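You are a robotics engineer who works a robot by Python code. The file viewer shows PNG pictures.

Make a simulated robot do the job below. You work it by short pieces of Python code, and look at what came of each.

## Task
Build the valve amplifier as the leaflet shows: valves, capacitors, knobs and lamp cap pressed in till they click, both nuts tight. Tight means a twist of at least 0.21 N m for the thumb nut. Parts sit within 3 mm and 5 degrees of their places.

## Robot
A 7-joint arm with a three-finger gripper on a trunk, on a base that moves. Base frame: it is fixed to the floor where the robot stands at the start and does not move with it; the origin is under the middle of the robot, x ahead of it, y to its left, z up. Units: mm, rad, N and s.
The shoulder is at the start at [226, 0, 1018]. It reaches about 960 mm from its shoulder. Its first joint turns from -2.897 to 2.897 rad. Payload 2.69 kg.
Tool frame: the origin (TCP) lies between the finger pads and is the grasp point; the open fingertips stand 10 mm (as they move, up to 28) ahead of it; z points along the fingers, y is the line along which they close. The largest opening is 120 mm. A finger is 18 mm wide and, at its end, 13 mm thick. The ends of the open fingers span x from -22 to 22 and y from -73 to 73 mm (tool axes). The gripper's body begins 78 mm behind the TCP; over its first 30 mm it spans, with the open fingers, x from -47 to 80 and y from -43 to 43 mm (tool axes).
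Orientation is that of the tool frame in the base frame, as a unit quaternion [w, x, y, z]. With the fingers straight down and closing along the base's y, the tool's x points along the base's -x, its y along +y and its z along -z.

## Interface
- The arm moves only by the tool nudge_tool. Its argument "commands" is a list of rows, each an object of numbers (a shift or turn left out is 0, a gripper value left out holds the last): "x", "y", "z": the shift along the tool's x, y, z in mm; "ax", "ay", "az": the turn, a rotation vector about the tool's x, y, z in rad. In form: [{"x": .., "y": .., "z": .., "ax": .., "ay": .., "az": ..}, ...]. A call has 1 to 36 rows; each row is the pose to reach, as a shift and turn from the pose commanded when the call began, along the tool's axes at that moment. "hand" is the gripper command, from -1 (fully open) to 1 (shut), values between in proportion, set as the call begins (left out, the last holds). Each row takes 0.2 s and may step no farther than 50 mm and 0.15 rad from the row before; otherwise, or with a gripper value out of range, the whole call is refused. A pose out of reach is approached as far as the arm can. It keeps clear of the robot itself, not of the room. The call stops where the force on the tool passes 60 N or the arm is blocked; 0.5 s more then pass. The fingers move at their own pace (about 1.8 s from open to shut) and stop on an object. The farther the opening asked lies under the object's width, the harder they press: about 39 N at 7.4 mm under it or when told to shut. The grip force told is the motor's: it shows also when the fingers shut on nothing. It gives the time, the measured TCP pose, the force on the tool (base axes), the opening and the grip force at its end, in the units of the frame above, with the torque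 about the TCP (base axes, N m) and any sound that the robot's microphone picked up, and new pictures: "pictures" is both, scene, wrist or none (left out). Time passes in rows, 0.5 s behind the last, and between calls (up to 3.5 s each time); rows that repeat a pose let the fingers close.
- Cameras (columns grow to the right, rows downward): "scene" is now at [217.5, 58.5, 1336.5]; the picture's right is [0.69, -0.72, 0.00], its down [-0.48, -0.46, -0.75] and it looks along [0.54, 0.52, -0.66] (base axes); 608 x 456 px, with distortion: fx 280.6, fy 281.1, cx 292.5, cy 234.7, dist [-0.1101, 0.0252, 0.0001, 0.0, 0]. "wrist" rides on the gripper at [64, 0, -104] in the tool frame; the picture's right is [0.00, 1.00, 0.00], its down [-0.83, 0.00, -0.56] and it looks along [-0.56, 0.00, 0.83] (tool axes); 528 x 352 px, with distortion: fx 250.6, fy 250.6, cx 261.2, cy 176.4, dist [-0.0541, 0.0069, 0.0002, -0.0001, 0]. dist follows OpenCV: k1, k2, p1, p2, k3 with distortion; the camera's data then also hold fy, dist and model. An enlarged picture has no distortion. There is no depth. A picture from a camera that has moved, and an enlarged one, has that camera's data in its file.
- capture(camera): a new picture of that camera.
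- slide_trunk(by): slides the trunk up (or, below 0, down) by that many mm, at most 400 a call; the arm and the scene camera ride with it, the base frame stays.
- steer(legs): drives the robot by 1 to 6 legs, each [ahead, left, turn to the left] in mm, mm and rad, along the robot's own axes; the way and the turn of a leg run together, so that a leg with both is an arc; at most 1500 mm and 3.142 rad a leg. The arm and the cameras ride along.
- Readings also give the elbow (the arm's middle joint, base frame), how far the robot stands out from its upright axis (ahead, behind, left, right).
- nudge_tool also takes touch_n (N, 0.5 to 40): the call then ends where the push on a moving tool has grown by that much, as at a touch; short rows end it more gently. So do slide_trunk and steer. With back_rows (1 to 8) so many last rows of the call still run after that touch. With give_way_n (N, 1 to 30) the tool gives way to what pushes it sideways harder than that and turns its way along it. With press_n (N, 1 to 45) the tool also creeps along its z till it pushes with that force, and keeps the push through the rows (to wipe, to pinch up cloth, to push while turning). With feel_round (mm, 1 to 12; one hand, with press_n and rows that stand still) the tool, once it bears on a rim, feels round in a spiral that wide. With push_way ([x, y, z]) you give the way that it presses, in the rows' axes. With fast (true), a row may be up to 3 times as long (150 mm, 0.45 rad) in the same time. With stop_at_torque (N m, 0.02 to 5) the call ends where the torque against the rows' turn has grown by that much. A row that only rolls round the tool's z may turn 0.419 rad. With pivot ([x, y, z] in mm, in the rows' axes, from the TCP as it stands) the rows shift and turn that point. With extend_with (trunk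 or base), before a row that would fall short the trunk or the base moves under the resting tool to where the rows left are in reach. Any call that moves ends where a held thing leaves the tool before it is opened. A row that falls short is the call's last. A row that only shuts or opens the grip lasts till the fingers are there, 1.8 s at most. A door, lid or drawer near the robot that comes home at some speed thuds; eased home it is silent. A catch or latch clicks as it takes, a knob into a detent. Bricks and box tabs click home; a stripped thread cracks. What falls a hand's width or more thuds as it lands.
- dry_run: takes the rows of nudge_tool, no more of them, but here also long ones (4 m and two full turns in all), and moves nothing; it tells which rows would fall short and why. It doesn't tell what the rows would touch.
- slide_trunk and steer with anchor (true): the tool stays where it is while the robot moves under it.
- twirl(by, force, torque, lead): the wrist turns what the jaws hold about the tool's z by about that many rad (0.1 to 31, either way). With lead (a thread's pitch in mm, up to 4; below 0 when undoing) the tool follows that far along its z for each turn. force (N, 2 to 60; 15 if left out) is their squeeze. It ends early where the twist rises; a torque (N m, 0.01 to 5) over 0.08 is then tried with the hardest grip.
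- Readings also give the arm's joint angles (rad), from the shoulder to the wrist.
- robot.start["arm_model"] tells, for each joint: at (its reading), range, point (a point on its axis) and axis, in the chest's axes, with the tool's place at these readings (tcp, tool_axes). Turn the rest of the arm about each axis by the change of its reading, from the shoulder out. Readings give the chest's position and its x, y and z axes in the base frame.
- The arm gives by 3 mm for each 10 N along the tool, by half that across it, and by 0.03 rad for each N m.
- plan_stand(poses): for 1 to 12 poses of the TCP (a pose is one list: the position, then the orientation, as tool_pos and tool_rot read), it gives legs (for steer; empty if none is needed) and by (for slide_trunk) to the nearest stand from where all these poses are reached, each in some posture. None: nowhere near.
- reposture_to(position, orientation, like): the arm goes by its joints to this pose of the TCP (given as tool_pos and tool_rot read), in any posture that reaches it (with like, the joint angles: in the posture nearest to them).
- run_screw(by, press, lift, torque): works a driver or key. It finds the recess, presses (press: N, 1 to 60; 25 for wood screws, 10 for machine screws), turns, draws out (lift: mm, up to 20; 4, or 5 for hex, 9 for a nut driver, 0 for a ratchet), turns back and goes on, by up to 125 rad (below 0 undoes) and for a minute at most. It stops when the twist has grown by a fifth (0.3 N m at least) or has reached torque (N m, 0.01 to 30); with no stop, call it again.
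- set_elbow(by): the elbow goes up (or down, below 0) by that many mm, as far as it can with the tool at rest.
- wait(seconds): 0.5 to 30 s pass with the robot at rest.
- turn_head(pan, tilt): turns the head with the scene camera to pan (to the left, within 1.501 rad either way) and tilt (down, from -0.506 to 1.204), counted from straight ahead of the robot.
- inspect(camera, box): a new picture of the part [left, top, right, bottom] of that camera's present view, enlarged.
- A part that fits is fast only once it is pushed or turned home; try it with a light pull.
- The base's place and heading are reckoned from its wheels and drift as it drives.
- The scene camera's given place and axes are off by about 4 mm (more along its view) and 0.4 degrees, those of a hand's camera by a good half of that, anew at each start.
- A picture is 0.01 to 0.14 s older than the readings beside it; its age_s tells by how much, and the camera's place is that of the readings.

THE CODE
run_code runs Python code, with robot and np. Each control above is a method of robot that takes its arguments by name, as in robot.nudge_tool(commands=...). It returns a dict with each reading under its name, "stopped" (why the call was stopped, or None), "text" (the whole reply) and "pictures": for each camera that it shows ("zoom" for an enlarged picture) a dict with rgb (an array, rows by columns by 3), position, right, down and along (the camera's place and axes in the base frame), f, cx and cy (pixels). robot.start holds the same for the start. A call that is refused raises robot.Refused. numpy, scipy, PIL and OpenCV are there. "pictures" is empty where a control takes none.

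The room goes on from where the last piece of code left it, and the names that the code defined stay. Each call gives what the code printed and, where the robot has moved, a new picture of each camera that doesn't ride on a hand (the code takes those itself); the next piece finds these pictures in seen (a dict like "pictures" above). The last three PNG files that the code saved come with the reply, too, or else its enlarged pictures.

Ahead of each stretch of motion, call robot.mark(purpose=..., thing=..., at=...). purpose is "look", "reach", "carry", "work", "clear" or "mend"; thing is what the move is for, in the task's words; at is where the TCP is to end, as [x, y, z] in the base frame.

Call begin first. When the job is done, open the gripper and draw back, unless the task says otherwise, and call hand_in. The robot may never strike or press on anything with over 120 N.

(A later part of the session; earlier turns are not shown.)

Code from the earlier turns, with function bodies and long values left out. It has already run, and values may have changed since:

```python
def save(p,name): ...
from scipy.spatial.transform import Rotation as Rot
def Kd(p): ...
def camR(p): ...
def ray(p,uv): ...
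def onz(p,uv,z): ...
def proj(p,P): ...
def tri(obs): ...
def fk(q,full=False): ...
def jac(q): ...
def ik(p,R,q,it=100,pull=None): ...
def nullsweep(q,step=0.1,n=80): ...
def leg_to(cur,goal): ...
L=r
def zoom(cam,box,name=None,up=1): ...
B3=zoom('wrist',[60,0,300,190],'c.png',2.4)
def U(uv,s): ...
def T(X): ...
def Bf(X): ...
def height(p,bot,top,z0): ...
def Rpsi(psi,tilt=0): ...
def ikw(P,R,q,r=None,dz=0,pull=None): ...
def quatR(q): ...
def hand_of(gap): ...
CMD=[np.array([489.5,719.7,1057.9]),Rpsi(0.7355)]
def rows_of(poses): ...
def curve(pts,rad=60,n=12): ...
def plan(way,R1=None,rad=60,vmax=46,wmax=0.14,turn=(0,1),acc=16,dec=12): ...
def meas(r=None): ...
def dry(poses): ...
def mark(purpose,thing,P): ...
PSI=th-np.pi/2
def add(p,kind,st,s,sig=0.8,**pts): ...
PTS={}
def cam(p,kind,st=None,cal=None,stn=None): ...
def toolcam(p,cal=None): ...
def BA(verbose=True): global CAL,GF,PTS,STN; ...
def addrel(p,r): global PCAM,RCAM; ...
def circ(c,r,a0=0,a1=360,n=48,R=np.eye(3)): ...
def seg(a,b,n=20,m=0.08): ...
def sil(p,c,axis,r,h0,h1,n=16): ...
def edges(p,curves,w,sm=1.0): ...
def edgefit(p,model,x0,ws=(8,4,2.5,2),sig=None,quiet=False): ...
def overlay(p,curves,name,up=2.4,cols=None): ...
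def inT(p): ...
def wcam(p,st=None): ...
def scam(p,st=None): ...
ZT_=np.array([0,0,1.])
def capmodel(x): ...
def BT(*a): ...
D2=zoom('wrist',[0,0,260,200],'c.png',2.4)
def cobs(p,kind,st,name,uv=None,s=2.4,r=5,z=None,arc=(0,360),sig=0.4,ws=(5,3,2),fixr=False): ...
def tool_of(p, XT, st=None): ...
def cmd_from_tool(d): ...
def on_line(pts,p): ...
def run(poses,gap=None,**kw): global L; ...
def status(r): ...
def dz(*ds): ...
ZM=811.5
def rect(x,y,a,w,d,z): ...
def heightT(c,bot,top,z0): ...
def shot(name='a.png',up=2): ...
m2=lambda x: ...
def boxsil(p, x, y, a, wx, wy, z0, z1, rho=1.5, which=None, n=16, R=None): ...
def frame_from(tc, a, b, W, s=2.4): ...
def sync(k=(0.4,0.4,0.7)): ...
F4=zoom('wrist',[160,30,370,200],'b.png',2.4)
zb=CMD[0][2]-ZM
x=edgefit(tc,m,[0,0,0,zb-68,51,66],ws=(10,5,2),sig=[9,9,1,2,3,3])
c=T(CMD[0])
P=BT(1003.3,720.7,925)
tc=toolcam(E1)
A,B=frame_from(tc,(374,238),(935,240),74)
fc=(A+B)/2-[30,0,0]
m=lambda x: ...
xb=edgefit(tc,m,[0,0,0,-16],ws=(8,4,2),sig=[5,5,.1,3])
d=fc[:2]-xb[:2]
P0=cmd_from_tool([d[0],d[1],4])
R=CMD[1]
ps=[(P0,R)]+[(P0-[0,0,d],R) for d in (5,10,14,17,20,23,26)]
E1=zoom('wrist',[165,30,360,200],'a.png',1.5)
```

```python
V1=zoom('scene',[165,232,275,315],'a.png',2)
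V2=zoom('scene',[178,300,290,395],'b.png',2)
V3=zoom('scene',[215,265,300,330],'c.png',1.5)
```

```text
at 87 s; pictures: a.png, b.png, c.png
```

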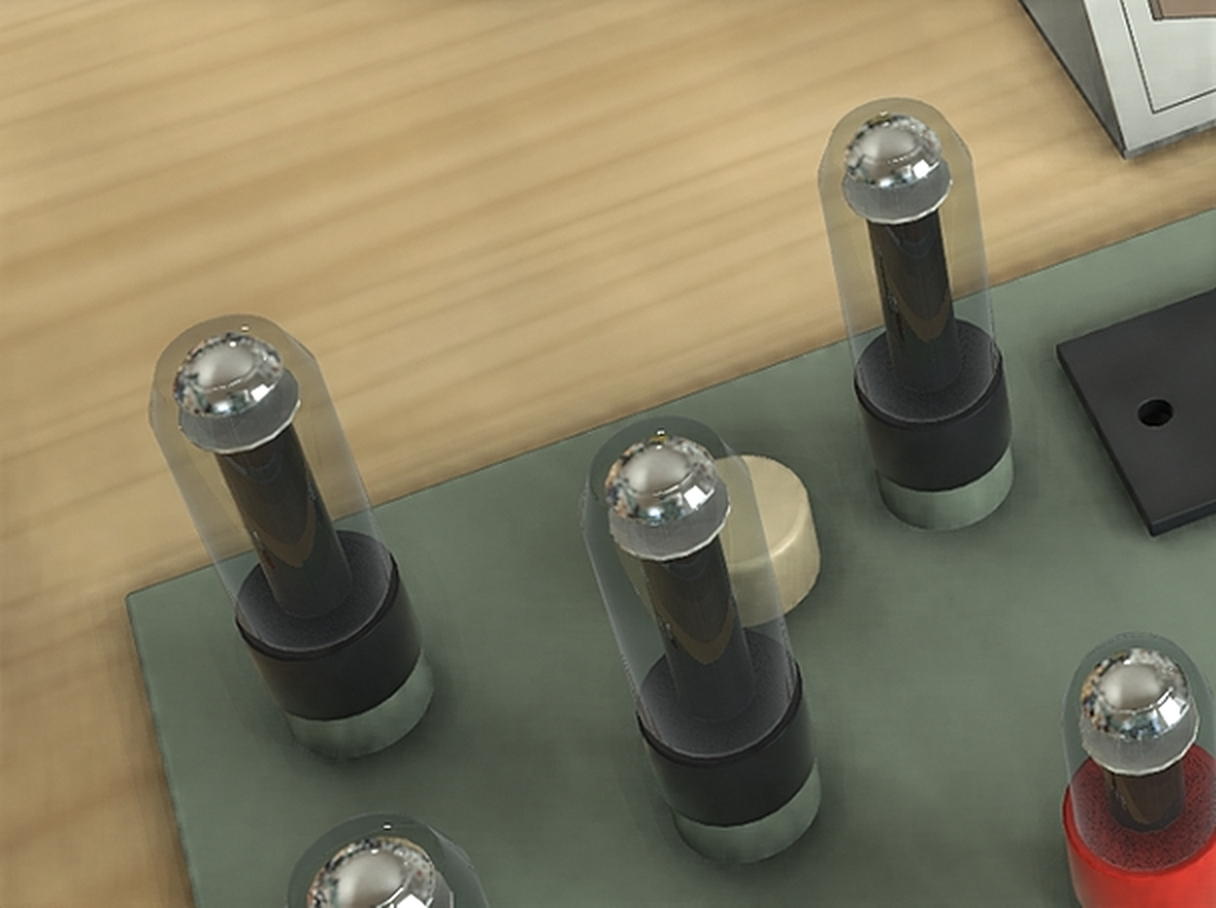

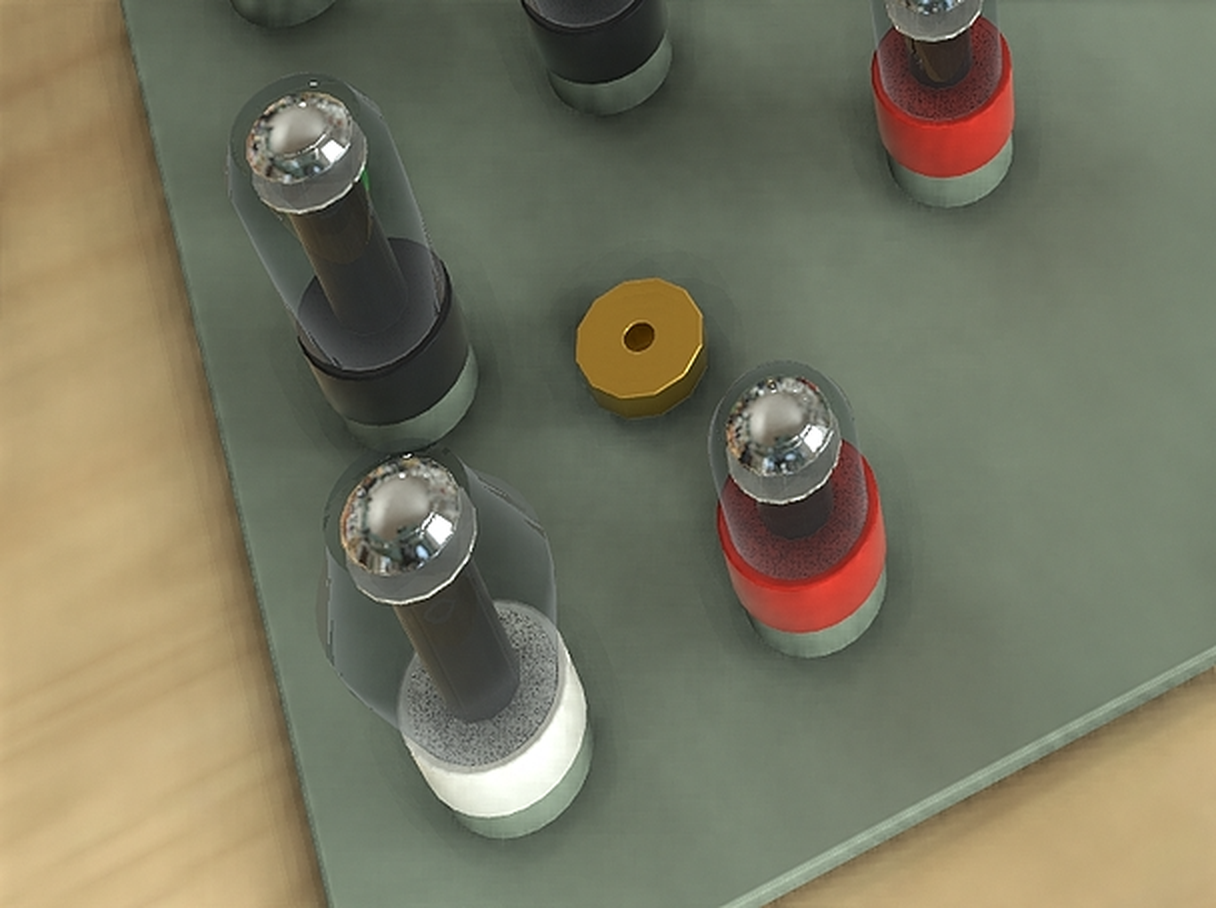

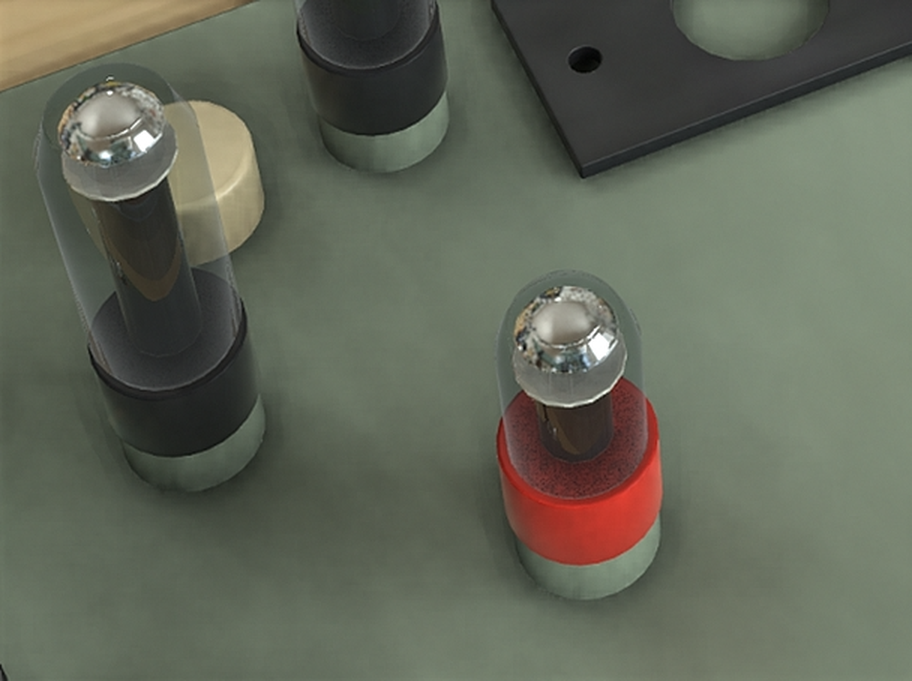

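```python
ZM=811.0
def near_arc(p,c,r,half=75,n=30):
    d=np.array(p['position'])-c;a=np.degrees(np.arctan2(d[1],d[0]));return circ(c,r,a-half,a+half,n)
def axis_z(p,xy,uv,r=0):
    o,v=ray(p,uv);u=np.array(xy)-o[:2];D=np.linalg.norm(u);t=(D-r)/(v[:2]@u/D);return (o+t*v)[2]
VAL={}
for n,p,s,hb,bb,bt,top in [('bk2',V1,2,(356,757),(345,720),(326,660),(226,315)),('bk3',V1,2,(752,861),(743,826),(727,764),(658,417)),('bk4',V1,2,(948,529),(943,491),(934,430),(892,97)),
   ('bk1',V2,2,(416,449),(404,420),(385,376),(297,74)),('rect',V2,2,(529,836),(520,812),(501,771),(388,449)),('red1',V2,2,(822,655),(816,631),(806,587),(777,361)),('red2',V3,1.5,(589,599),(586,564),(581,503),(568,270))]:
    c=scam(p,2);Pn=onz(c,U(hb,s),ZM);u=Pn[:2]-c['position'][:2];u/=np.linalg.norm(u);xy=Pn[:2]+u*15
    z1=axis_z(c,xy,U(bb,s),16);z2=axis_z(c,xy,U(bt,s),16)
    m=lambda x:[near_arc(c,np.array([x[0],x[1],ZM]),x[2]),near_arc(c,np.array([x[0],x[1],x[4]]),x[3])]+sil(c,(x[0],x[1],x[4]),ZT_,x[3],3,18)
    x=edgefit(c,m,[xy[0],xy[1],15,16,z1],ws=(4,3,2),sig=[5,5,2,2,3],quiet=True)
    o,v=ray(c,U(top,s));zt=axis_z(c,x[:2],U(top,s));sn=np.hypot(v[0],v[1])
    print(n,x.round(1),'base top',round(axis_z(c,x[:2],U(bt,s),x[3]),1),'top for dome r 15,12,8:',[round(zt-rr/sn+rr,1) for rr in(15,12,8)]);VAL[n]=x
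    if n=='bk2': ov=m(x)
    if n in('bk3','bk4'): ov+=m(x)
c=scam(V1,2);overlay(c,ov,'a.png',2)
b3=wcam(B3,1)
for n,uv in dict(bk2=(750,782),bk3=(558,508),bk4=(268,624),bk1=(888,382),red2=(358,118)).items(): print(n,axis_z(b3,VAL[n][:2],U(uv,2.4)))
v1=scam(V1,2);print('glass',[np.linalg.norm(np.cross(np.r_[VAL['bk2'][:2],0]-ray(v1,U(uv,2))[0],np.r_[ray(v1,U(uv,2))[1][:2],0])[2])/np.linalg.norm(ray(v1,U(uv,2))[1][:2]) for uv in [(152,430),(318,368),(205,548),(370,500)]])
v2=scam(V2,2)
for n,uvs in dict(rect=[(318,620),(555,570),(326,520),(470,465)],red1=[(710,440),(856,415)]).items():
  for uv in uvs:
    o,v=ray(v2,U(uv,2));d=np.r_[VAL[n][:2],0]-o;print(n,uv,'r',abs(d[0]*v[1]-d[1]*v[0])/np.hypot(v[0],v[1]),'z',o[2]+v[2]*(d[:2]@v[:2])/(v[:2]@v[:2]))
```

```text
bk2 [838.6 459.   12.3  17.  826.7] base top 849.0 top for dome r 15,12,8: [np.float64(923.8), np.float64(925.0), np.float64(926.6)]
bk3 [780.7 392.   16.9  16.7 824.3] base top 845.6 top for dome r 15,12,8: [np.float64(920.4), np.float64(921.9), np.float64(923.9)]
bk4 [836.6 324.1  14.9  15.5 825. ] base top 845.5 top for dome r 15,12,8: [np.float64(922.7), np.float64(923.8), np.float64(925.3)]
bk1 [720.8 460.6  16.   15.3 824.8] base top 845.7 top for dome r 15,12,8: [np.float64(921.6), np.float64(923.6), np.float64(926.3)]
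rect [636.9 464.4  15.3  16.5 824.3] base top 846.6 top for dome r 15,12,8: [np.float64(924.9), np.float64(928.1), np.float64(932.3)]
red1 [639.1 395.5  14.5  15.8 826.7] base top 847.9 top for dome r 15,12,8: [np.float64(889.5), np.float64(893.0), np.float64(897.7)]
red2 [717.1 328.2  15.   15.9 825.7] base top 848.1 top for dome r 15,12,8: [np.float64(890.5), np.float64(892.6), np.float64(895.4)]
bk2 912.6745268325233
bk3 907.6202868578341
bk4 909.8656678088396
bk1 915.870926153518
red2 880.5410528690159
glass [np.float64(10.14426791367208), np.float64(20.2951783467361), np.float64(10.046439809669831), np.float64(20.68866817399051)]
rect (318, 620) r 14.429801648535564 z 905.4093484131722
rect (555, 570) r 23.210165980973642 z 874.4142719306471
rect (326, 520) r 6.324681271611844 z 931.969426755516
rect (470, 465) r 16.84595185558954 z 923.7521765212565
red1 (710, 440) r 12.78537730609967 z 886.9695167848079
red1 (856, 415) r 14.28253314096727 z 879.4722112750007
at 87 s; pictures: a.png
```

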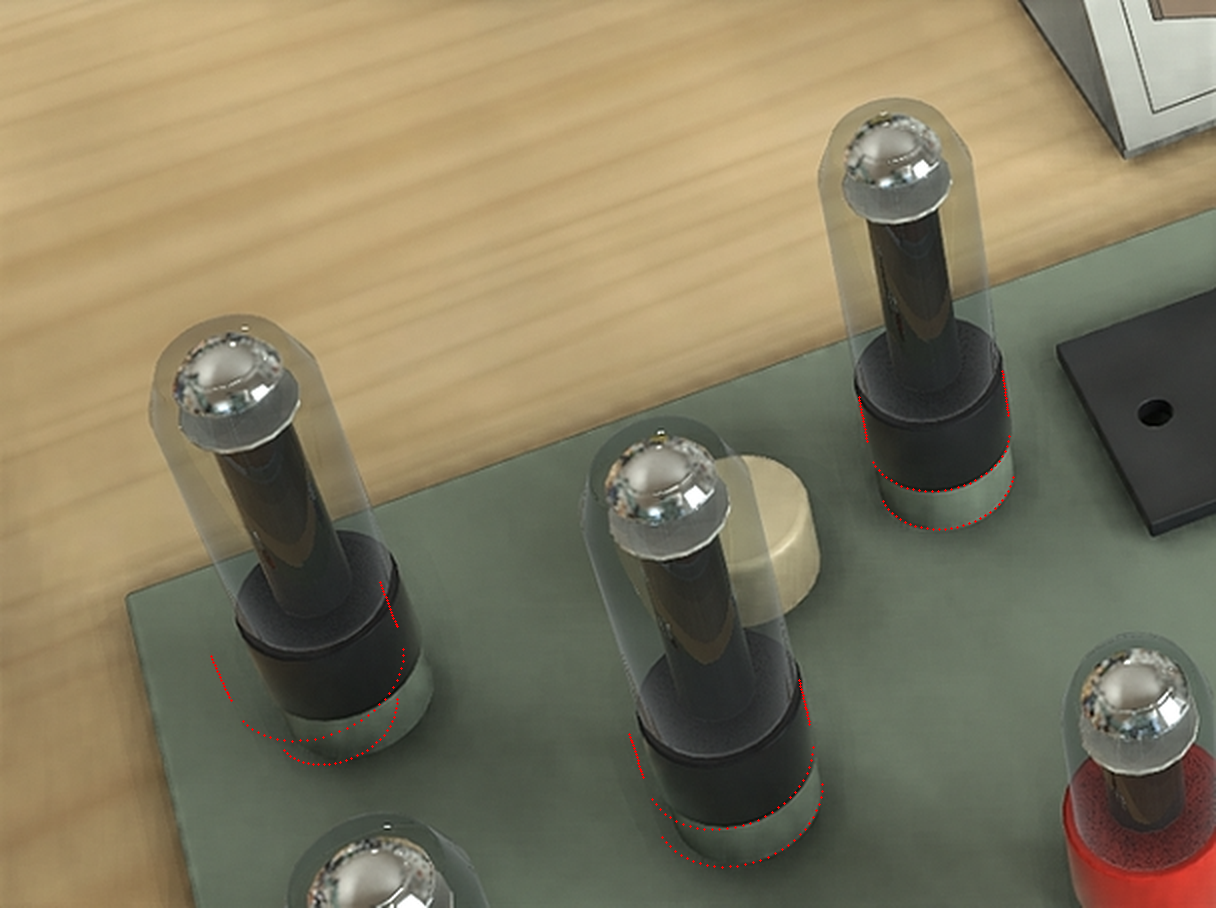

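```python
ov={}
for n,p,s,l,r_ in [('bk2',V1,2,(236,615),(394,560)),('bk3',V1,2,(637,715),(801,672)),('bk4',V1,2,(854,382),(1002,357)),('bk1',V2,2,(298,330),(447,270)),('rect',V2,2,(399,715),(570,650)),('red1',V2,2,(717,525),(878,487)),('red2',V3,1.5,(497,447),(660,428))]:
    c=scam(p,2);xy=(onz(c,U(l,s),846.5)+onz(c,U(r_,s),846.5))[:2]/2
    m=lambda x:[near_arc(c,np.array([x[0],x[1],ZM]),15),near_arc(c,np.array([x[0],x[1],825.3]),15.8)]+sil(c,(x[0],x[1],825.3),ZT_,15.8,3,19)
    x=edgefit(c,m,xy,ws=(5,3,2),quiet=True);print(n,xy.round(1),x.round(1));VAL[n]=x;ov.setdefault(id(p),[]).extend(m(x))
overlay(scam(V1,2),ov[id(V1)],'a.png',1.5);overlay(scam(V2,2),ov[id(V2)],'b.png',1.5)
v2=scam(V2,2)
for n,uvs in dict(rect=[(318,620),(555,570),(326,520),(470,465),(545,525),(330,665)],red1=[(710,440),(856,415)],bk1=[(229,180),(384,118)]).items():
  for uv in uvs:
    o,v=ray(v2,U(uv,2));d=np.r_[VAL[n][:2],0]-o;print(n,uv,'r %.1f'%(abs(d[0]*v[1]-d[1]*v[0])/np.hypot(v[0],v[1])),'z %.1f'%(o[2]+v[2]*(d[:2]@v[:2])/(v[:2]@v[:2])))
# reach check for near valves
for n,z in (('bk1',905),('rect',905),('red1',880),('bk2',905)):
    for d in (0,-50,-100):
        q,ok=ikw(BT(*VAL[n],z),Rpsi(PSI),np.array([-0.6,1.6,1.3,2.3,-1.8,-1.6,0]),dz=d);print(n,d,ok,q)
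```

```text
bk2 [842.4 453.6] [840.9 453.8]
bk3 [779.5 390.7] [779.1 391. ]
bk4 [837.3 324. ] [836.8 324.2]
bk1 [722.7 457.3] [721.3 457.7]
rect [637.  459.7] [636.7 460.3]
red1 [639.7 395.2] [639.6 395.4]
red2 [716.6 328.1] [717.2 328.2]
rect (318, 620) r 18.4 z 907.3
rect (555, 570) r 19.2 z 875.0
rect (326, 520) r 10.3 z 933.5
rect (470, 465) r 12.8 z 924.5
rect (545, 525) r 20.4 z 893.0
rect (330, 665) r 20.2 z 891.4
red1 (710, 440) r 12.8 z 885.9
red1 (856, 415) r 14.3 z 878.4
bk1 (229, 180) r 14.2 z 911.4
bk1 (384, 118) r 15.4 z 907.1
bk1 0 True [-0.69  1.66  1.22  2.36 -1.89 -1.75  0.21]
bk1 -50 True [-0.68  1.73  1.1   2.29 -2.01 -1.81  0.22]
bk1 -100 True [-0.65  1.78  1.    2.21 -2.1  -1.87  0.22]
rect 0 False [-0.77  1.66  1.11  2.57 -2.02 -1.73  0.05]
rect -50 True [-0.75  1.72  0.96  2.52 -2.16 -1.79  0.05]
rect -100 True [-0.73  1.78  0.84  2.42 -2.28 -1.85  0.06]
red1 0 True [-0.52  1.69  1.24  2.56 -1.92 -1.65 -0.15]
red1 -50 True [-0.52  1.75  1.09  2.5  -2.07 -1.7  -0.13]
red1 -100 True [-0.51  1.81  0.96  2.41 -2.19 -1.76 -0.12]
bk2 0 True [-0.53  1.68  1.32  1.98 -1.77 -1.76  0.44]
bk2 -50 True [-0.52  1.74  1.23  1.93 -1.85 -1.82  0.45]
bk2 -100 True [-0.49  1.8   1.16  1.85 -1.92 -1.89  0.46]
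at 87 s; pictures: a.png, b.png
```

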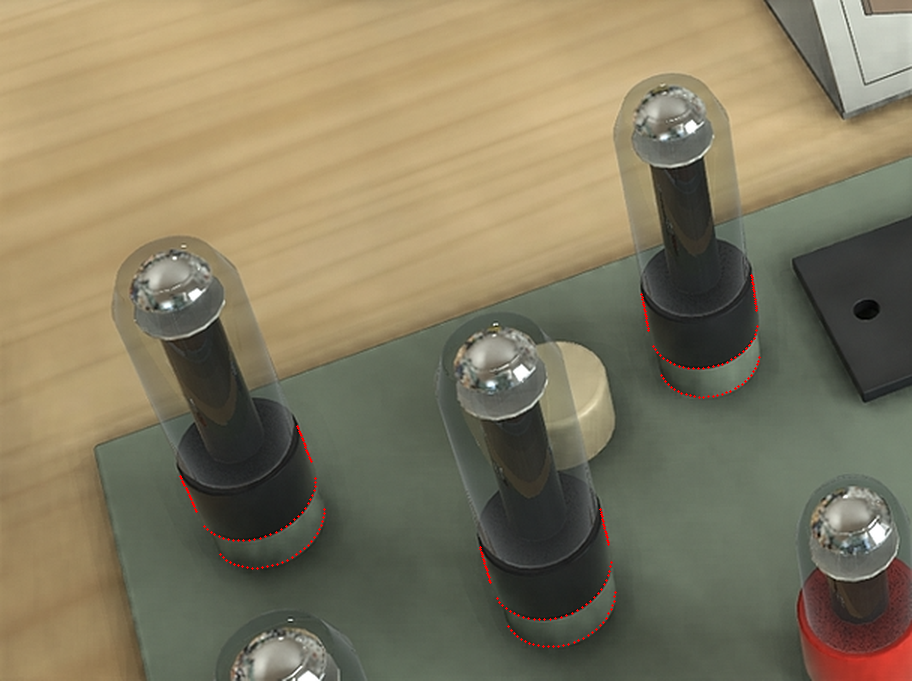

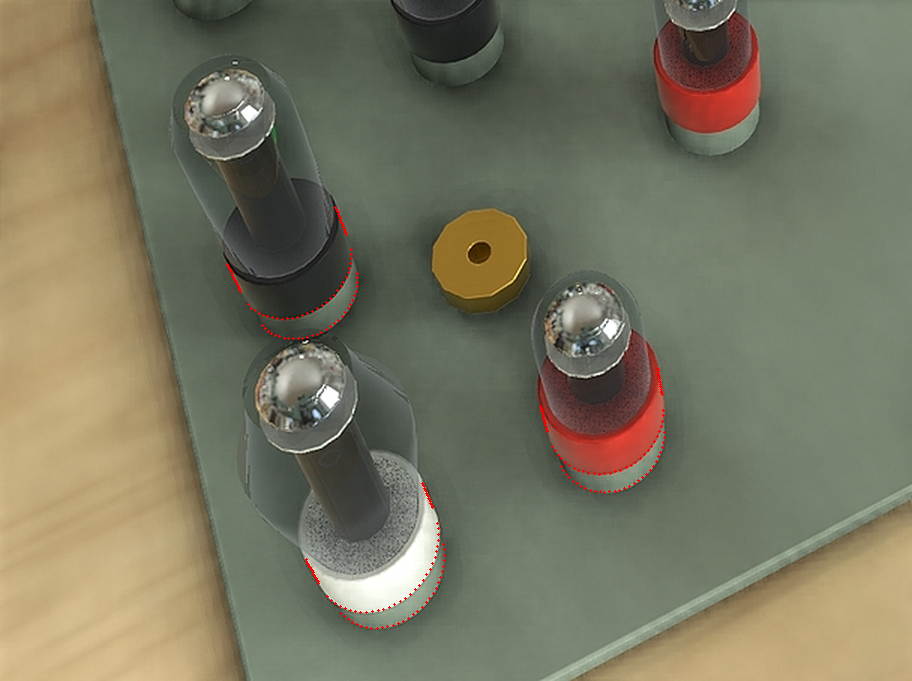

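```python
BA(False)
for n in('L1','L2','C','R2','R1','FR','FL','rodR'): print(n,T(PTS[n]).round(1))
d2=wcam(D2,4)
for n in('R2','R1','FR'):
    c=T(PTS[n]);edgefit(d2,lambda x:[circ((x[0],x[1],c[2]),x[2])],[c[0],c[1],17.5],ws=(4,2))
mark('clear','grey transformer',CMD[0])
r=run(dz(0),gap=84)
c=T(CMD[0]);P=BT(*VAL['bk2'],965)
mark('reach','black valve',P)
up=plan([BT(c[0],c[1],975),BT(930,620,995),BT(845,462,990),P],Rpsi(PSI+0.004),rad=50);print(len(up))
r=run(up);sync()
F4=zoom('wrist',[180,50,350,200],'b.png',2.4);addrel(F4,L)
```

```text
cal w [-0.13 -0.75 -1.74  2.27 -1.79 -2.78] +- [0.4  0.92 1.18 2.01 1.63 1.38]
cal s [ 2.08 -3.58  5.13  1.32 -1.29 -0.1 ] +- [1.32 1.61 1.28 2.35 1.98 1.47]
finger [ 8.92 13.11 24.26  0.54] rms 0.36114596547646494 0.26560829555406373
L1 [928.2 825.8 859.7]
L2 [928.3 774.8 859.7]
C [928.6 720.9 859.7]
R2 [928.7 666.9 859.7]
R1 [928.9 615.9 859.8]
FR [866.8 640.8 859.7]
FL [866.2 800.6 859.7]
rodR [928.8 572.5 926.2]
   fit [928.77 666.85  17.12] inl 48/48 med 0.04
   fit [928.84 615.9   17.09] inl 48/48 med 0.04
   fit [866.76 640.76  17.09] inl 48/48 med 0.04
t 88.3 T [1007.4  720.3  899.3] meas-cmd [ 1.8 -0.7 -2.9] rot [ 2.  1. -2.] F [-0.3  0.1 -0.9] M [-0.02  0.01  0.  ] gap 83.8 grip 0.0 trunk 15.0 q [-0.55  1.72  1.47  1.11 -1.66 -1.73  1.35]
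12
t 91.2 T [842.9 453.  962.8] meas-cmd [ 2.  -0.8 -2.2] rot [ 4.  1. -2.] F [-0.3  0.2  0. ] M [ 0.03 -0.    0.  ] gap 83.8 grip 0.0 trunk 15.0 q [-0.54  1.87  1.31  1.91 -1.94 -1.71  0.49]
at 91 s; pictures: scene, b.png
```

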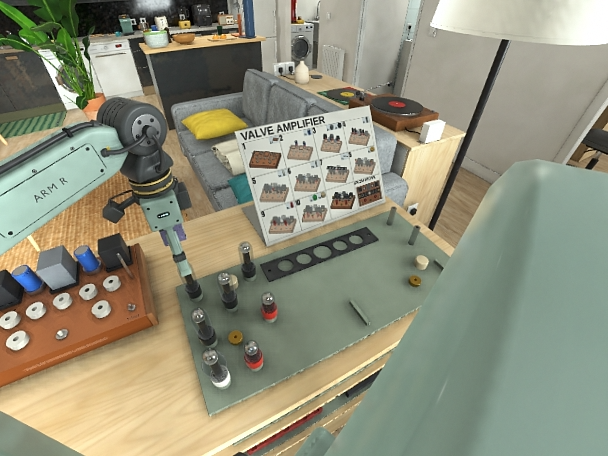

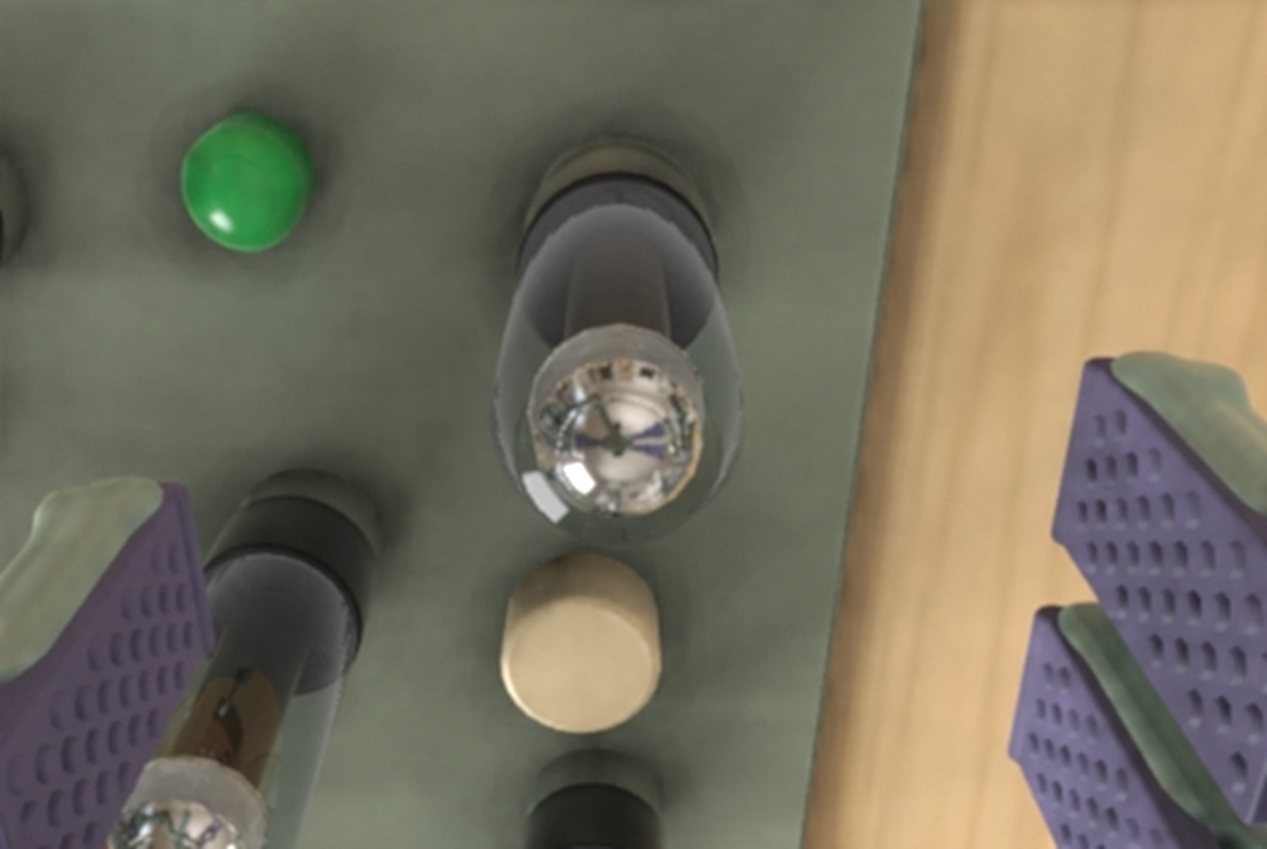

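```python
tc=toolcam(F4);h=CMD[0][2]
def valve_pick_model(tc,h,rg=15.0): return lambda x:[circ((x[0],x[1],h-847),15.8,-65,65)]+sil(tc,(x[0],x[1],0),ZT_,rg,h-905,h-865)
m=valve_pick_model(tc,h);x=edgefit(tc,m,[0,-1.5],ws=(6,3,2));overlay(tc,m(x)+[circ((x[0],x[1],h-825.3),15.8,-65,65),circ((x[0],x[1],h-811),15,-65,65)],'a.png',2.4)
w=wcam(F4);LAMP=onz(w,U((247,181),2.4),823);KNL=onz(w,U((581,660),2.4),829);print(LAMP,KNL)
```

```text
fit [ 1.21 -1.18] inl 61/80 med 0.43
[781.31 464.49 823.  ] [837.22 375.03 829.  ]
at 91 s; pictures: a.png
```

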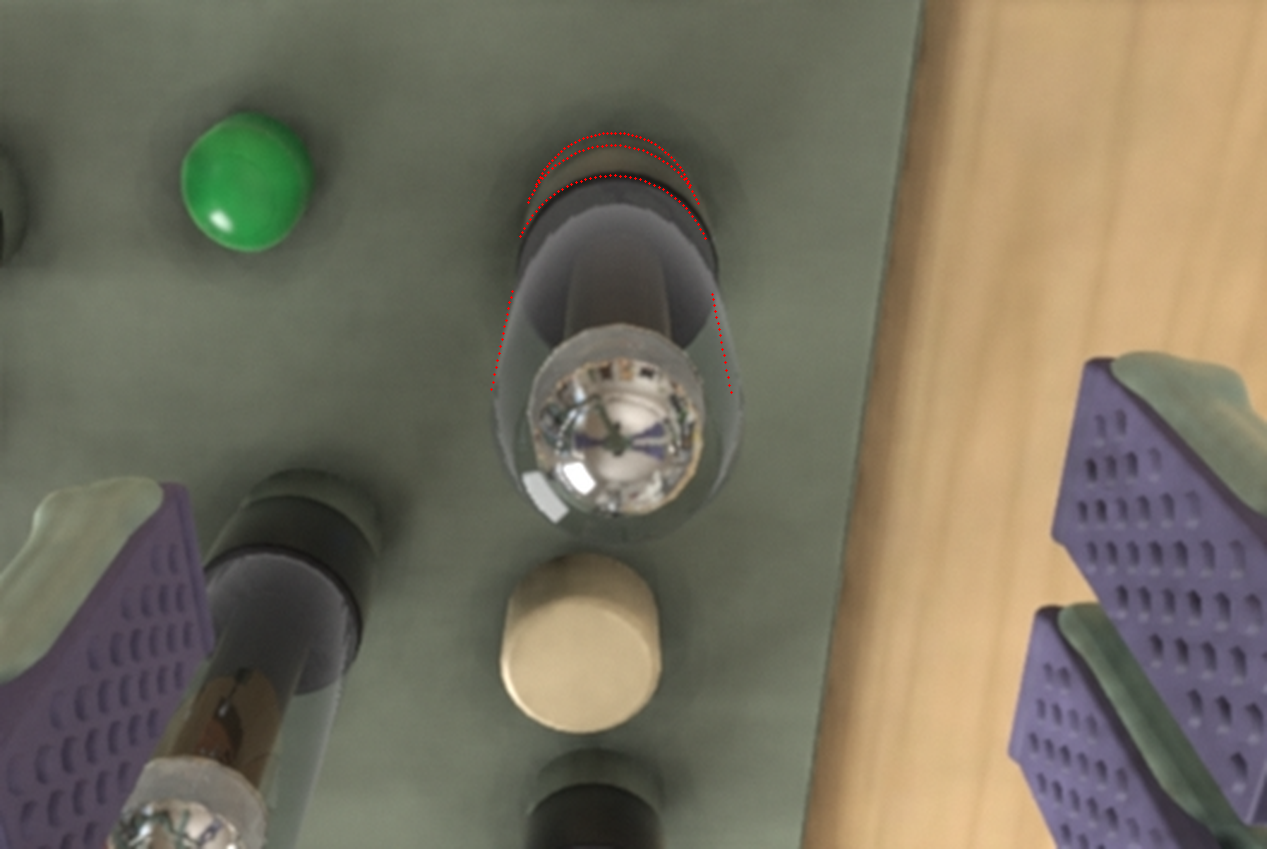

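```python
P=cmd_from_tool([0.6,-0.9,h-897]);mark('reach','black valve',P)
r=run(plan([P],vmax=26,dec=6),gap=50)
r=run(dz(0,0),gap=24)
G=zoom('wrist',[180,50,350,200],'c.png',1.6)
c=T(CMD[0]);s=T(PTS['R1']);P=BT(s[0]+0.5,s[1]+0.3,951)
ps=plan([BT(c[0],c[1],965),BT(878,598,968),P+[0,0,14],P],rad=28,acc=8,dec=7);print(len(ps))
mark('carry','black valve',P)
r=run(ps)
E1=zoom('wrist',[205,60,320,150],'a.png',2.4);addrel(E1,L)
E2=zoom('scene',[70,240,150,305],'b.png',2)
```

```text
t 92.6 T [841.1 454.3 896.6] meas-cmd [ 0.3  0.2 -0.4] rot [ 4.  1. -0.] F [ 1.3 -0.8 -0.1] M [ 0.03 -0.01 -0.02] gap 49.6 grip 0.1 trunk 15.0 q [-0.56  1.79  1.41  1.99 -1.83 -1.63  0.47]
t 94.0 T [840.8 453.9 896.7] meas-cmd [ 0.1 -0.3 -0.3] rot [ 4.  1. -0.] F [-0.1 -0.1  0.1] M [-0.01  0.02 -0.02] gap 30.4 grip 22.9 trunk 15.0 q [-0.56  1.79  1.41  1.99 -1.83 -1.63  0.47]
12
t 96.8 T [927.5 616.7 949. ] meas-cmd [-1.9  0.6 -2. ] rot [ 4.  1. -2.] F [ 0.7  0.9 -1. ] M [-0.01  0.01  0.  ] gap 30.4 grip 22.3 trunk 15.0 q [-0.67  1.78  1.36  1.58 -1.78 -1.78  0.97]
at 97 s; pictures: scene, c.png, a.png, b.png
```

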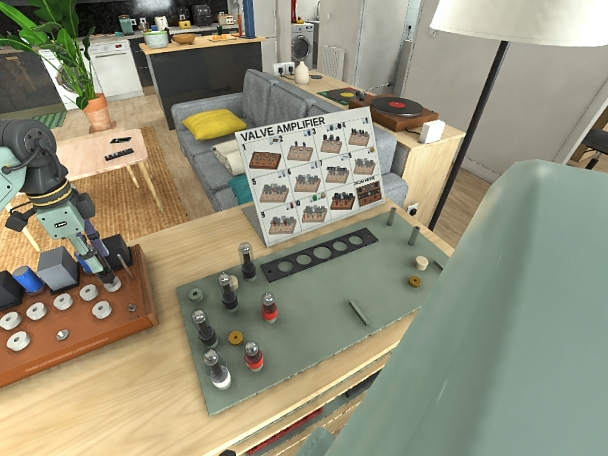

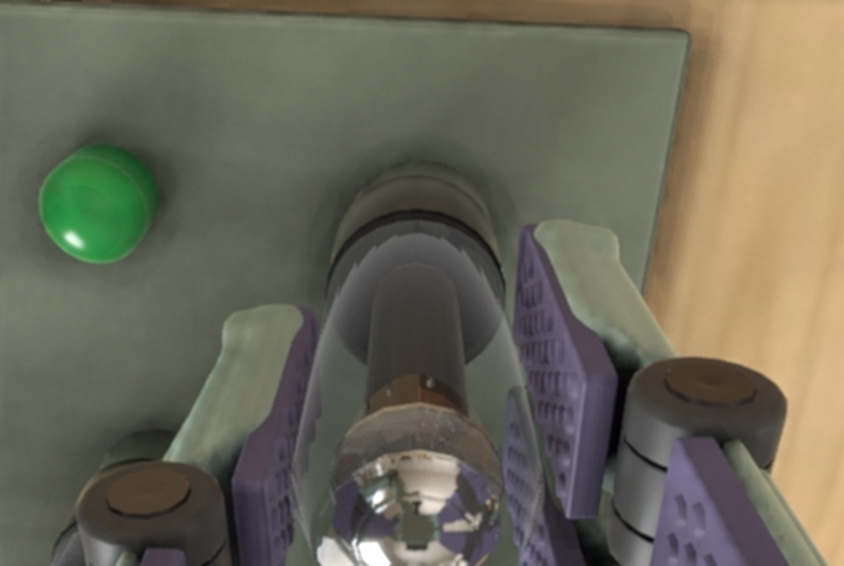

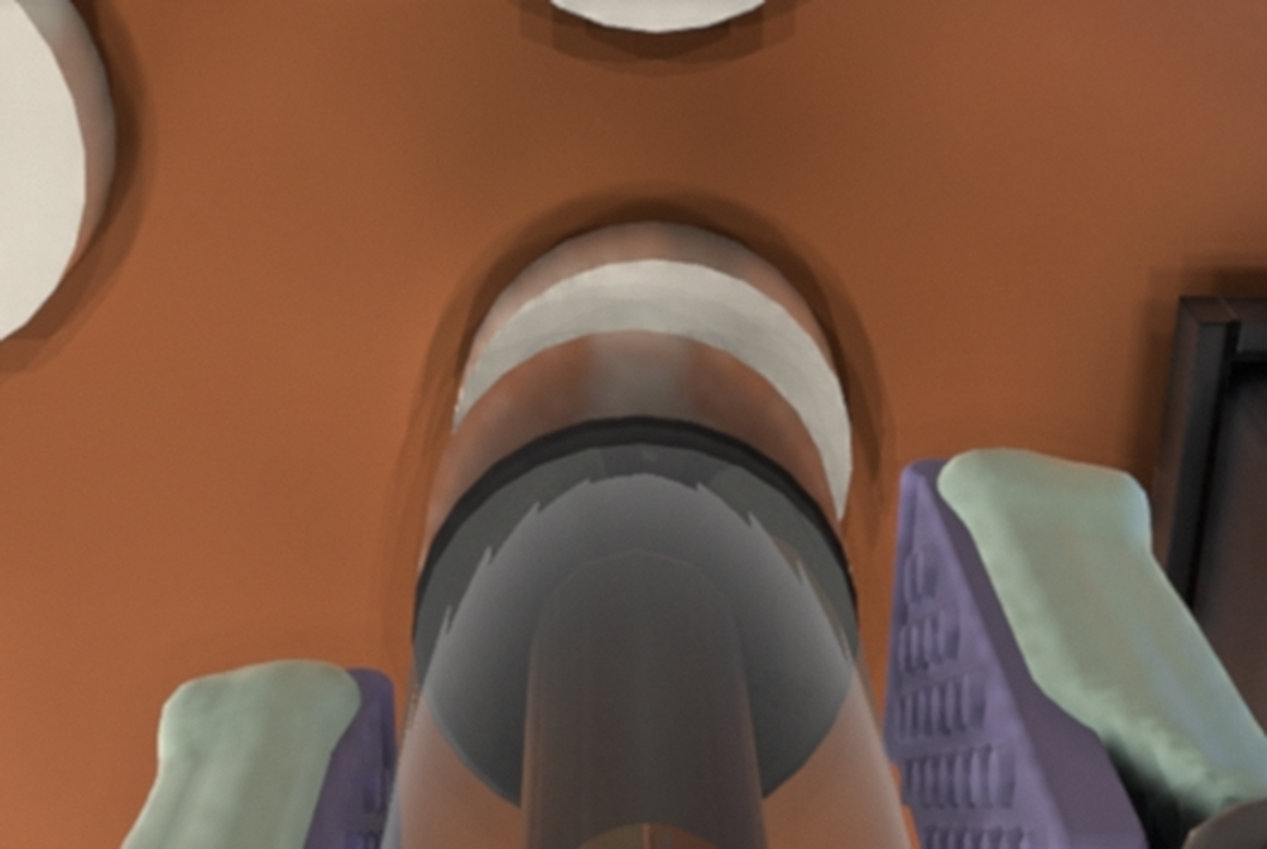

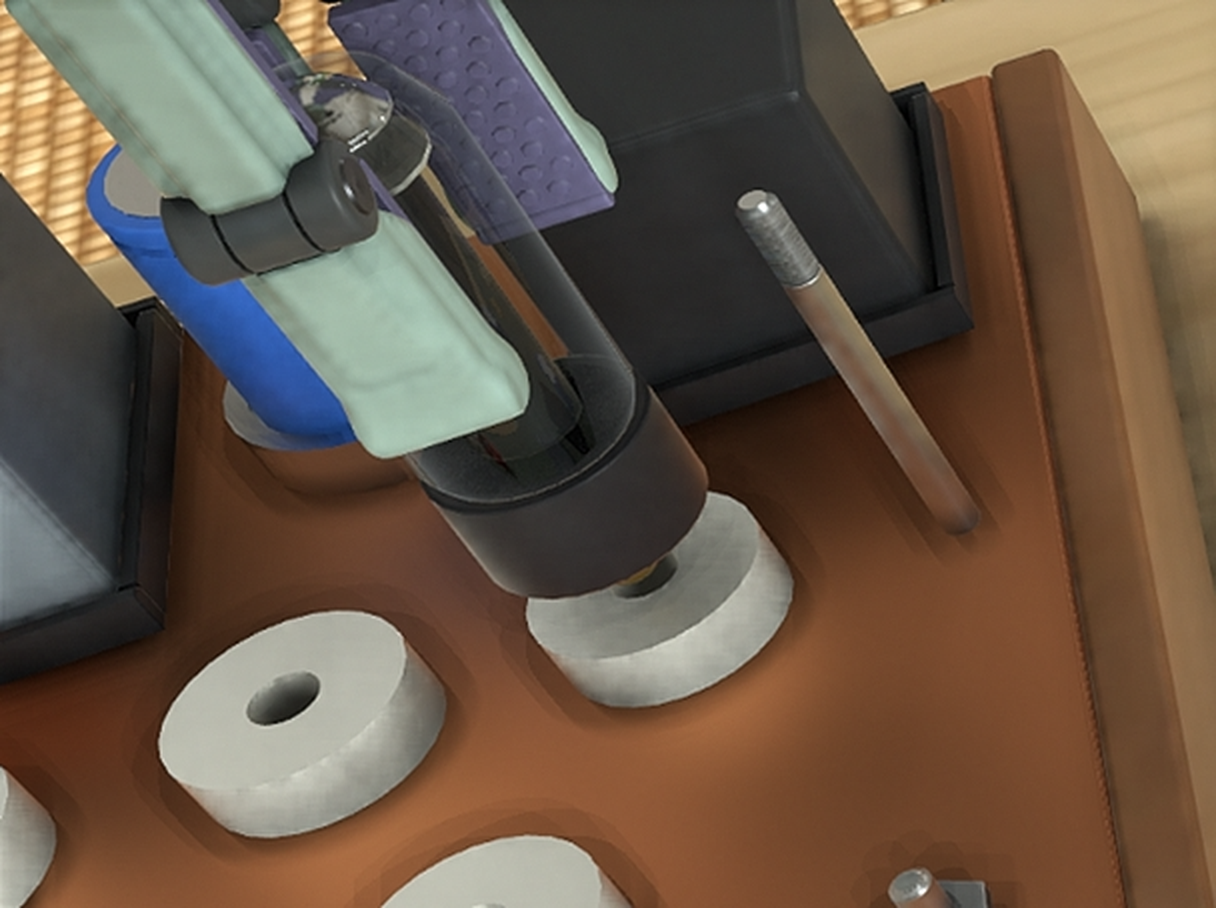

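```python
def valve_align(E1,E2,sock,zs,zv,rb=16.0,ov=True):
    tc=toolcam(E1)
    xs=edgefit(tc,lambda x:[circ(x,17.1,-60,60)],[0.5,0.5,zs],ws=(12,6,3,2),sig=[9,9,0.05])
    m=lambda x:[circ(x,rb,-65,65)]
    xv=edgefit(tc,m,[0.6,0.2,zv],ws=(8,4,2),sig=[9,9,0.05])
    xt=edgefit(tc,m,[xv[0],xv[1],zv-21.5],ws=(4,2),sig=[9,9,0.05])
    d=xs[:2]-xv[:2];print('wrist: shift',d,'gap',zs-zv)
    if ov: overlay(tc,[circ(xs,17.1,-90,90)]+m(xv)+m(xt),'a.png',1.6)
    if E2 is not None:
        sc=scam(E2,2);s=T(PTS[sock]) if isinstance(sock,str) else sock
        ys=edgefit(sc,lambda x:[near_arc(sc,np.array([x[0],x[1],s[2]]),17.1,110)],s[:2],ws=(8,4,2))
        m2=lambda x:[near_arc(sc,np.array(x),rb,80)]+sil(sc,x,ZT_,rb,2,19)
        yv=edgefit(sc,m2,[ys[0]-d[1],ys[1]-d[0],s[2]+zs-zv],ws=(8,4,2),sig=[0.02,5,5]);print('scene: shift x',ys[1]-yv[1],'gap',yv[2]-s[2])
        if ov: overlay(sc,m2(yv)+[near_arc(sc,np.array([ys[0],ys[1],s[2]]),17.1,110)],'b.png',1.4)
    return d
d=valve_align(E1,E2,'R1',89.5,71.5)
```

```text
fit [ 0.49  1.27 89.5 ] inl 45/48 med 0.21
   fit [ 0.91 -0.32 71.5 ] inl 46/48 med 0.21
   fit [ 1.12 -0.01 50.  ] inl 48/48 med 0.16
wrist: shift [-0.42  1.59] gap 18.0
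   fit [928.7  615.75] inl 28/30 med 0.26
   fit [927.12 615.63 875.89] inl 60/62 med 0.20
scene: shift x 0.11888893462139549 gap 16.120114581992652
at 97 s; pictures: a.png, b.png
```

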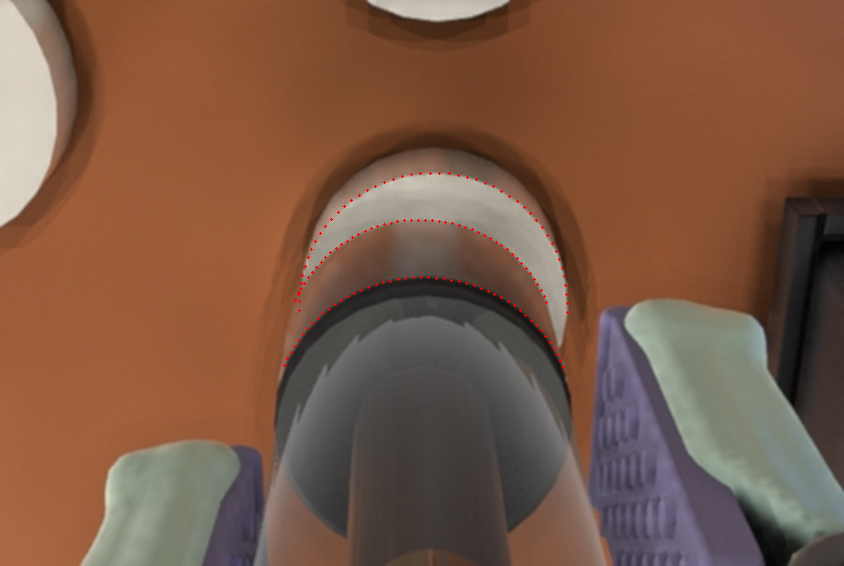

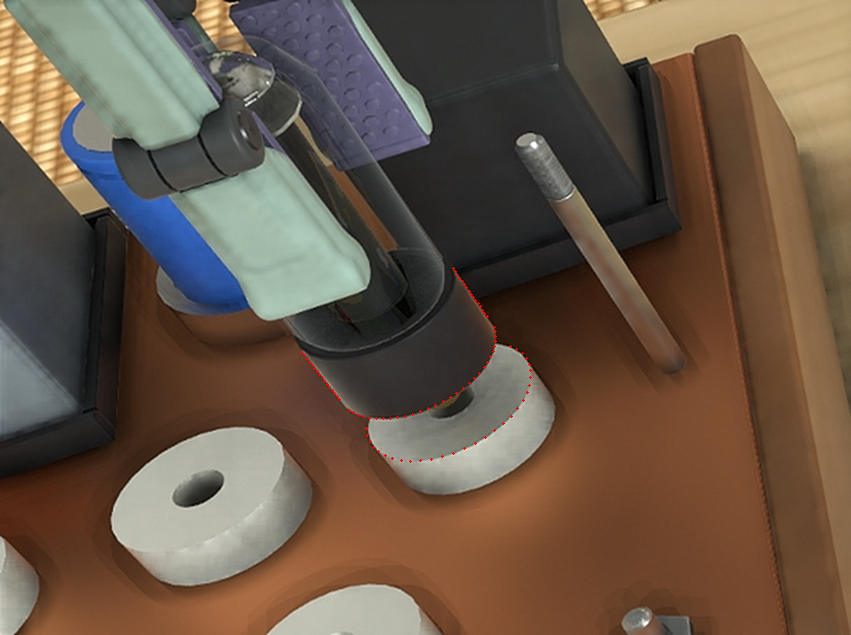

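```python
def press_in(d,depth,thing,touch=13,over=8,first=1.0):
    P0=cmd_from_tool([d[0],d[1],first]);R=CMD[1];tot=depth-first+over
    n=int(np.ceil(tot/3.5));ps=[(P0,R)]+[(P0-[0,0,tot*(k+1)/n],R) for k in range(n)]
    mark('work',thing,P0-[0,0,depth-first]);return run(ps,touch_n=touch)
r=press_in([0.1,1.6],16.2,'black valve')
E2=zoom('scene',[70,240,150,305],'b.png',1.4)
```

```text
t 99.2 T [928.9 616.5 934.5] meas-cmd [-2.1  0.2  0. ] rot [ 4. -2. -2.] F [-2.9  0.9  4.1] M [-0.03  0.   -0.01] gap 30.4 grip 23.0 trunk 12.0 q [-0.67  1.75  1.38  1.59 -1.76 -1.76  0.96]
  >> heard: snap
  >> stopped in row 8: the force on the tool changed by as much as was asked; the commanded pose now lies on the row's line, as far along as the tool got
at 99 s; pictures: scene, b.png
```

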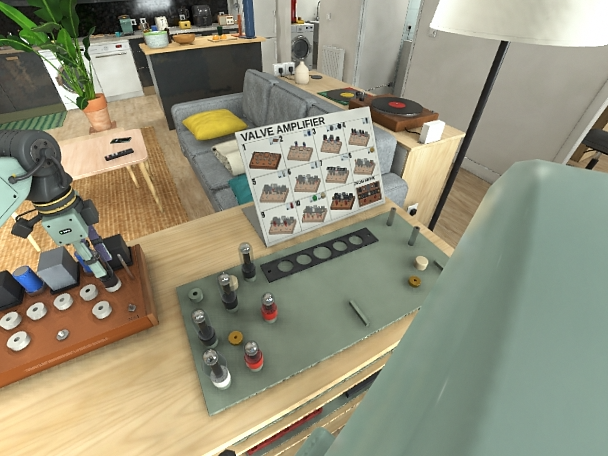

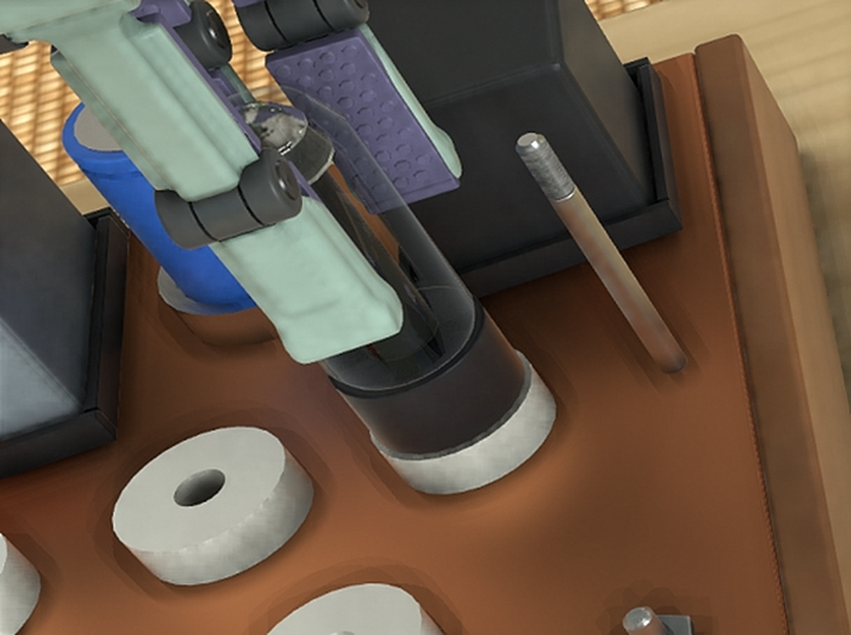

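```python
def pull_check(thing,up=4.5):
    z0=meas()[0][2];mark('work',thing,CMD[0]);r=run(dz(up*0.6,up))
    f=T(r['wrist_force'])[2];ok=meas()[0][2]-z0<1.6;print('   pull',round(f,1),'held' if ok else 'MOVED');return ok,f
def release(thing,gap,back=-2):
    mark('clear',thing,CMD[0]);return run(dz(0),gap=gap)
def to_valve(name,thing,zup,z=965,zt=1005):
    c=T(CMD[0]);P=BT(*VAL[name],z);mark('reach',thing,P)
    e=np.r_[VAL[name],0]-[c[0],c[1],0];e/=np.linalg.norm(e)
    r=run(plan([BT(c[0],c[1],zup),BT(*(np.r_[VAL[name],zt]-e*25)),P],Rpsi(PSI+0.004),rad=40));sync()
    p=zoom('wrist',[180,50,350,200]);addrel(p,L);tc=toolcam(p);h=CMD[0][2]
    return p,tc,h
ok,f=pull_check('black valve');assert ok and f<-1.5
release('black valve',50)
p,tc,h=to_valve('bk3','black valve',1020)
m=valve_pick_model(tc,h,15.2);x=edgefit(tc,m,[0.5,0],ws=(8,4,2));overlay(tc,m(x),'a.png',1.8)
```

```text
t 99.7 T [928.8 616.5 934.5] meas-cmd [-2.2  0.2 -4.5] rot [ 1. -2. -2.] F [-1.3 -1.7 -5.6] M [-0.04 -0.   -0.01] gap 30.4 grip 23.0 trunk 12.0 q [-0.67  1.75  1.37  1.6  -1.76 -1.76  0.96]
   pull -5.6 held
t 100.9 T [928.8 616.5 934.5] meas-cmd [-2.2  0.2 -4.5] rot [ 1. -2. -2.] F [-0.1 -0.5  0. ] M [ 0.03 -0.03  0.  ] gap 50.3 grip 0.1 trunk 13.0 q [-0.67  1.75  1.37  1.6  -1.76 -1.76  0.96]
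t 103.6 T [776.8 390.4 960.5] meas-cmd [-2.3 -0.6 -4.5] rot [ 0.  0. -0.] F [-0.2 -0.3 -1.2] M [0. 0. 0.] gap 50.3 grip 0.1 trunk 13.0 q [-0.48  1.92  1.27  2.09 -2.02 -1.64  0.25]
   fit [-0.74  1.19] inl 25/80 med 0.86
at 104 s; pictures: scene, a.png
```

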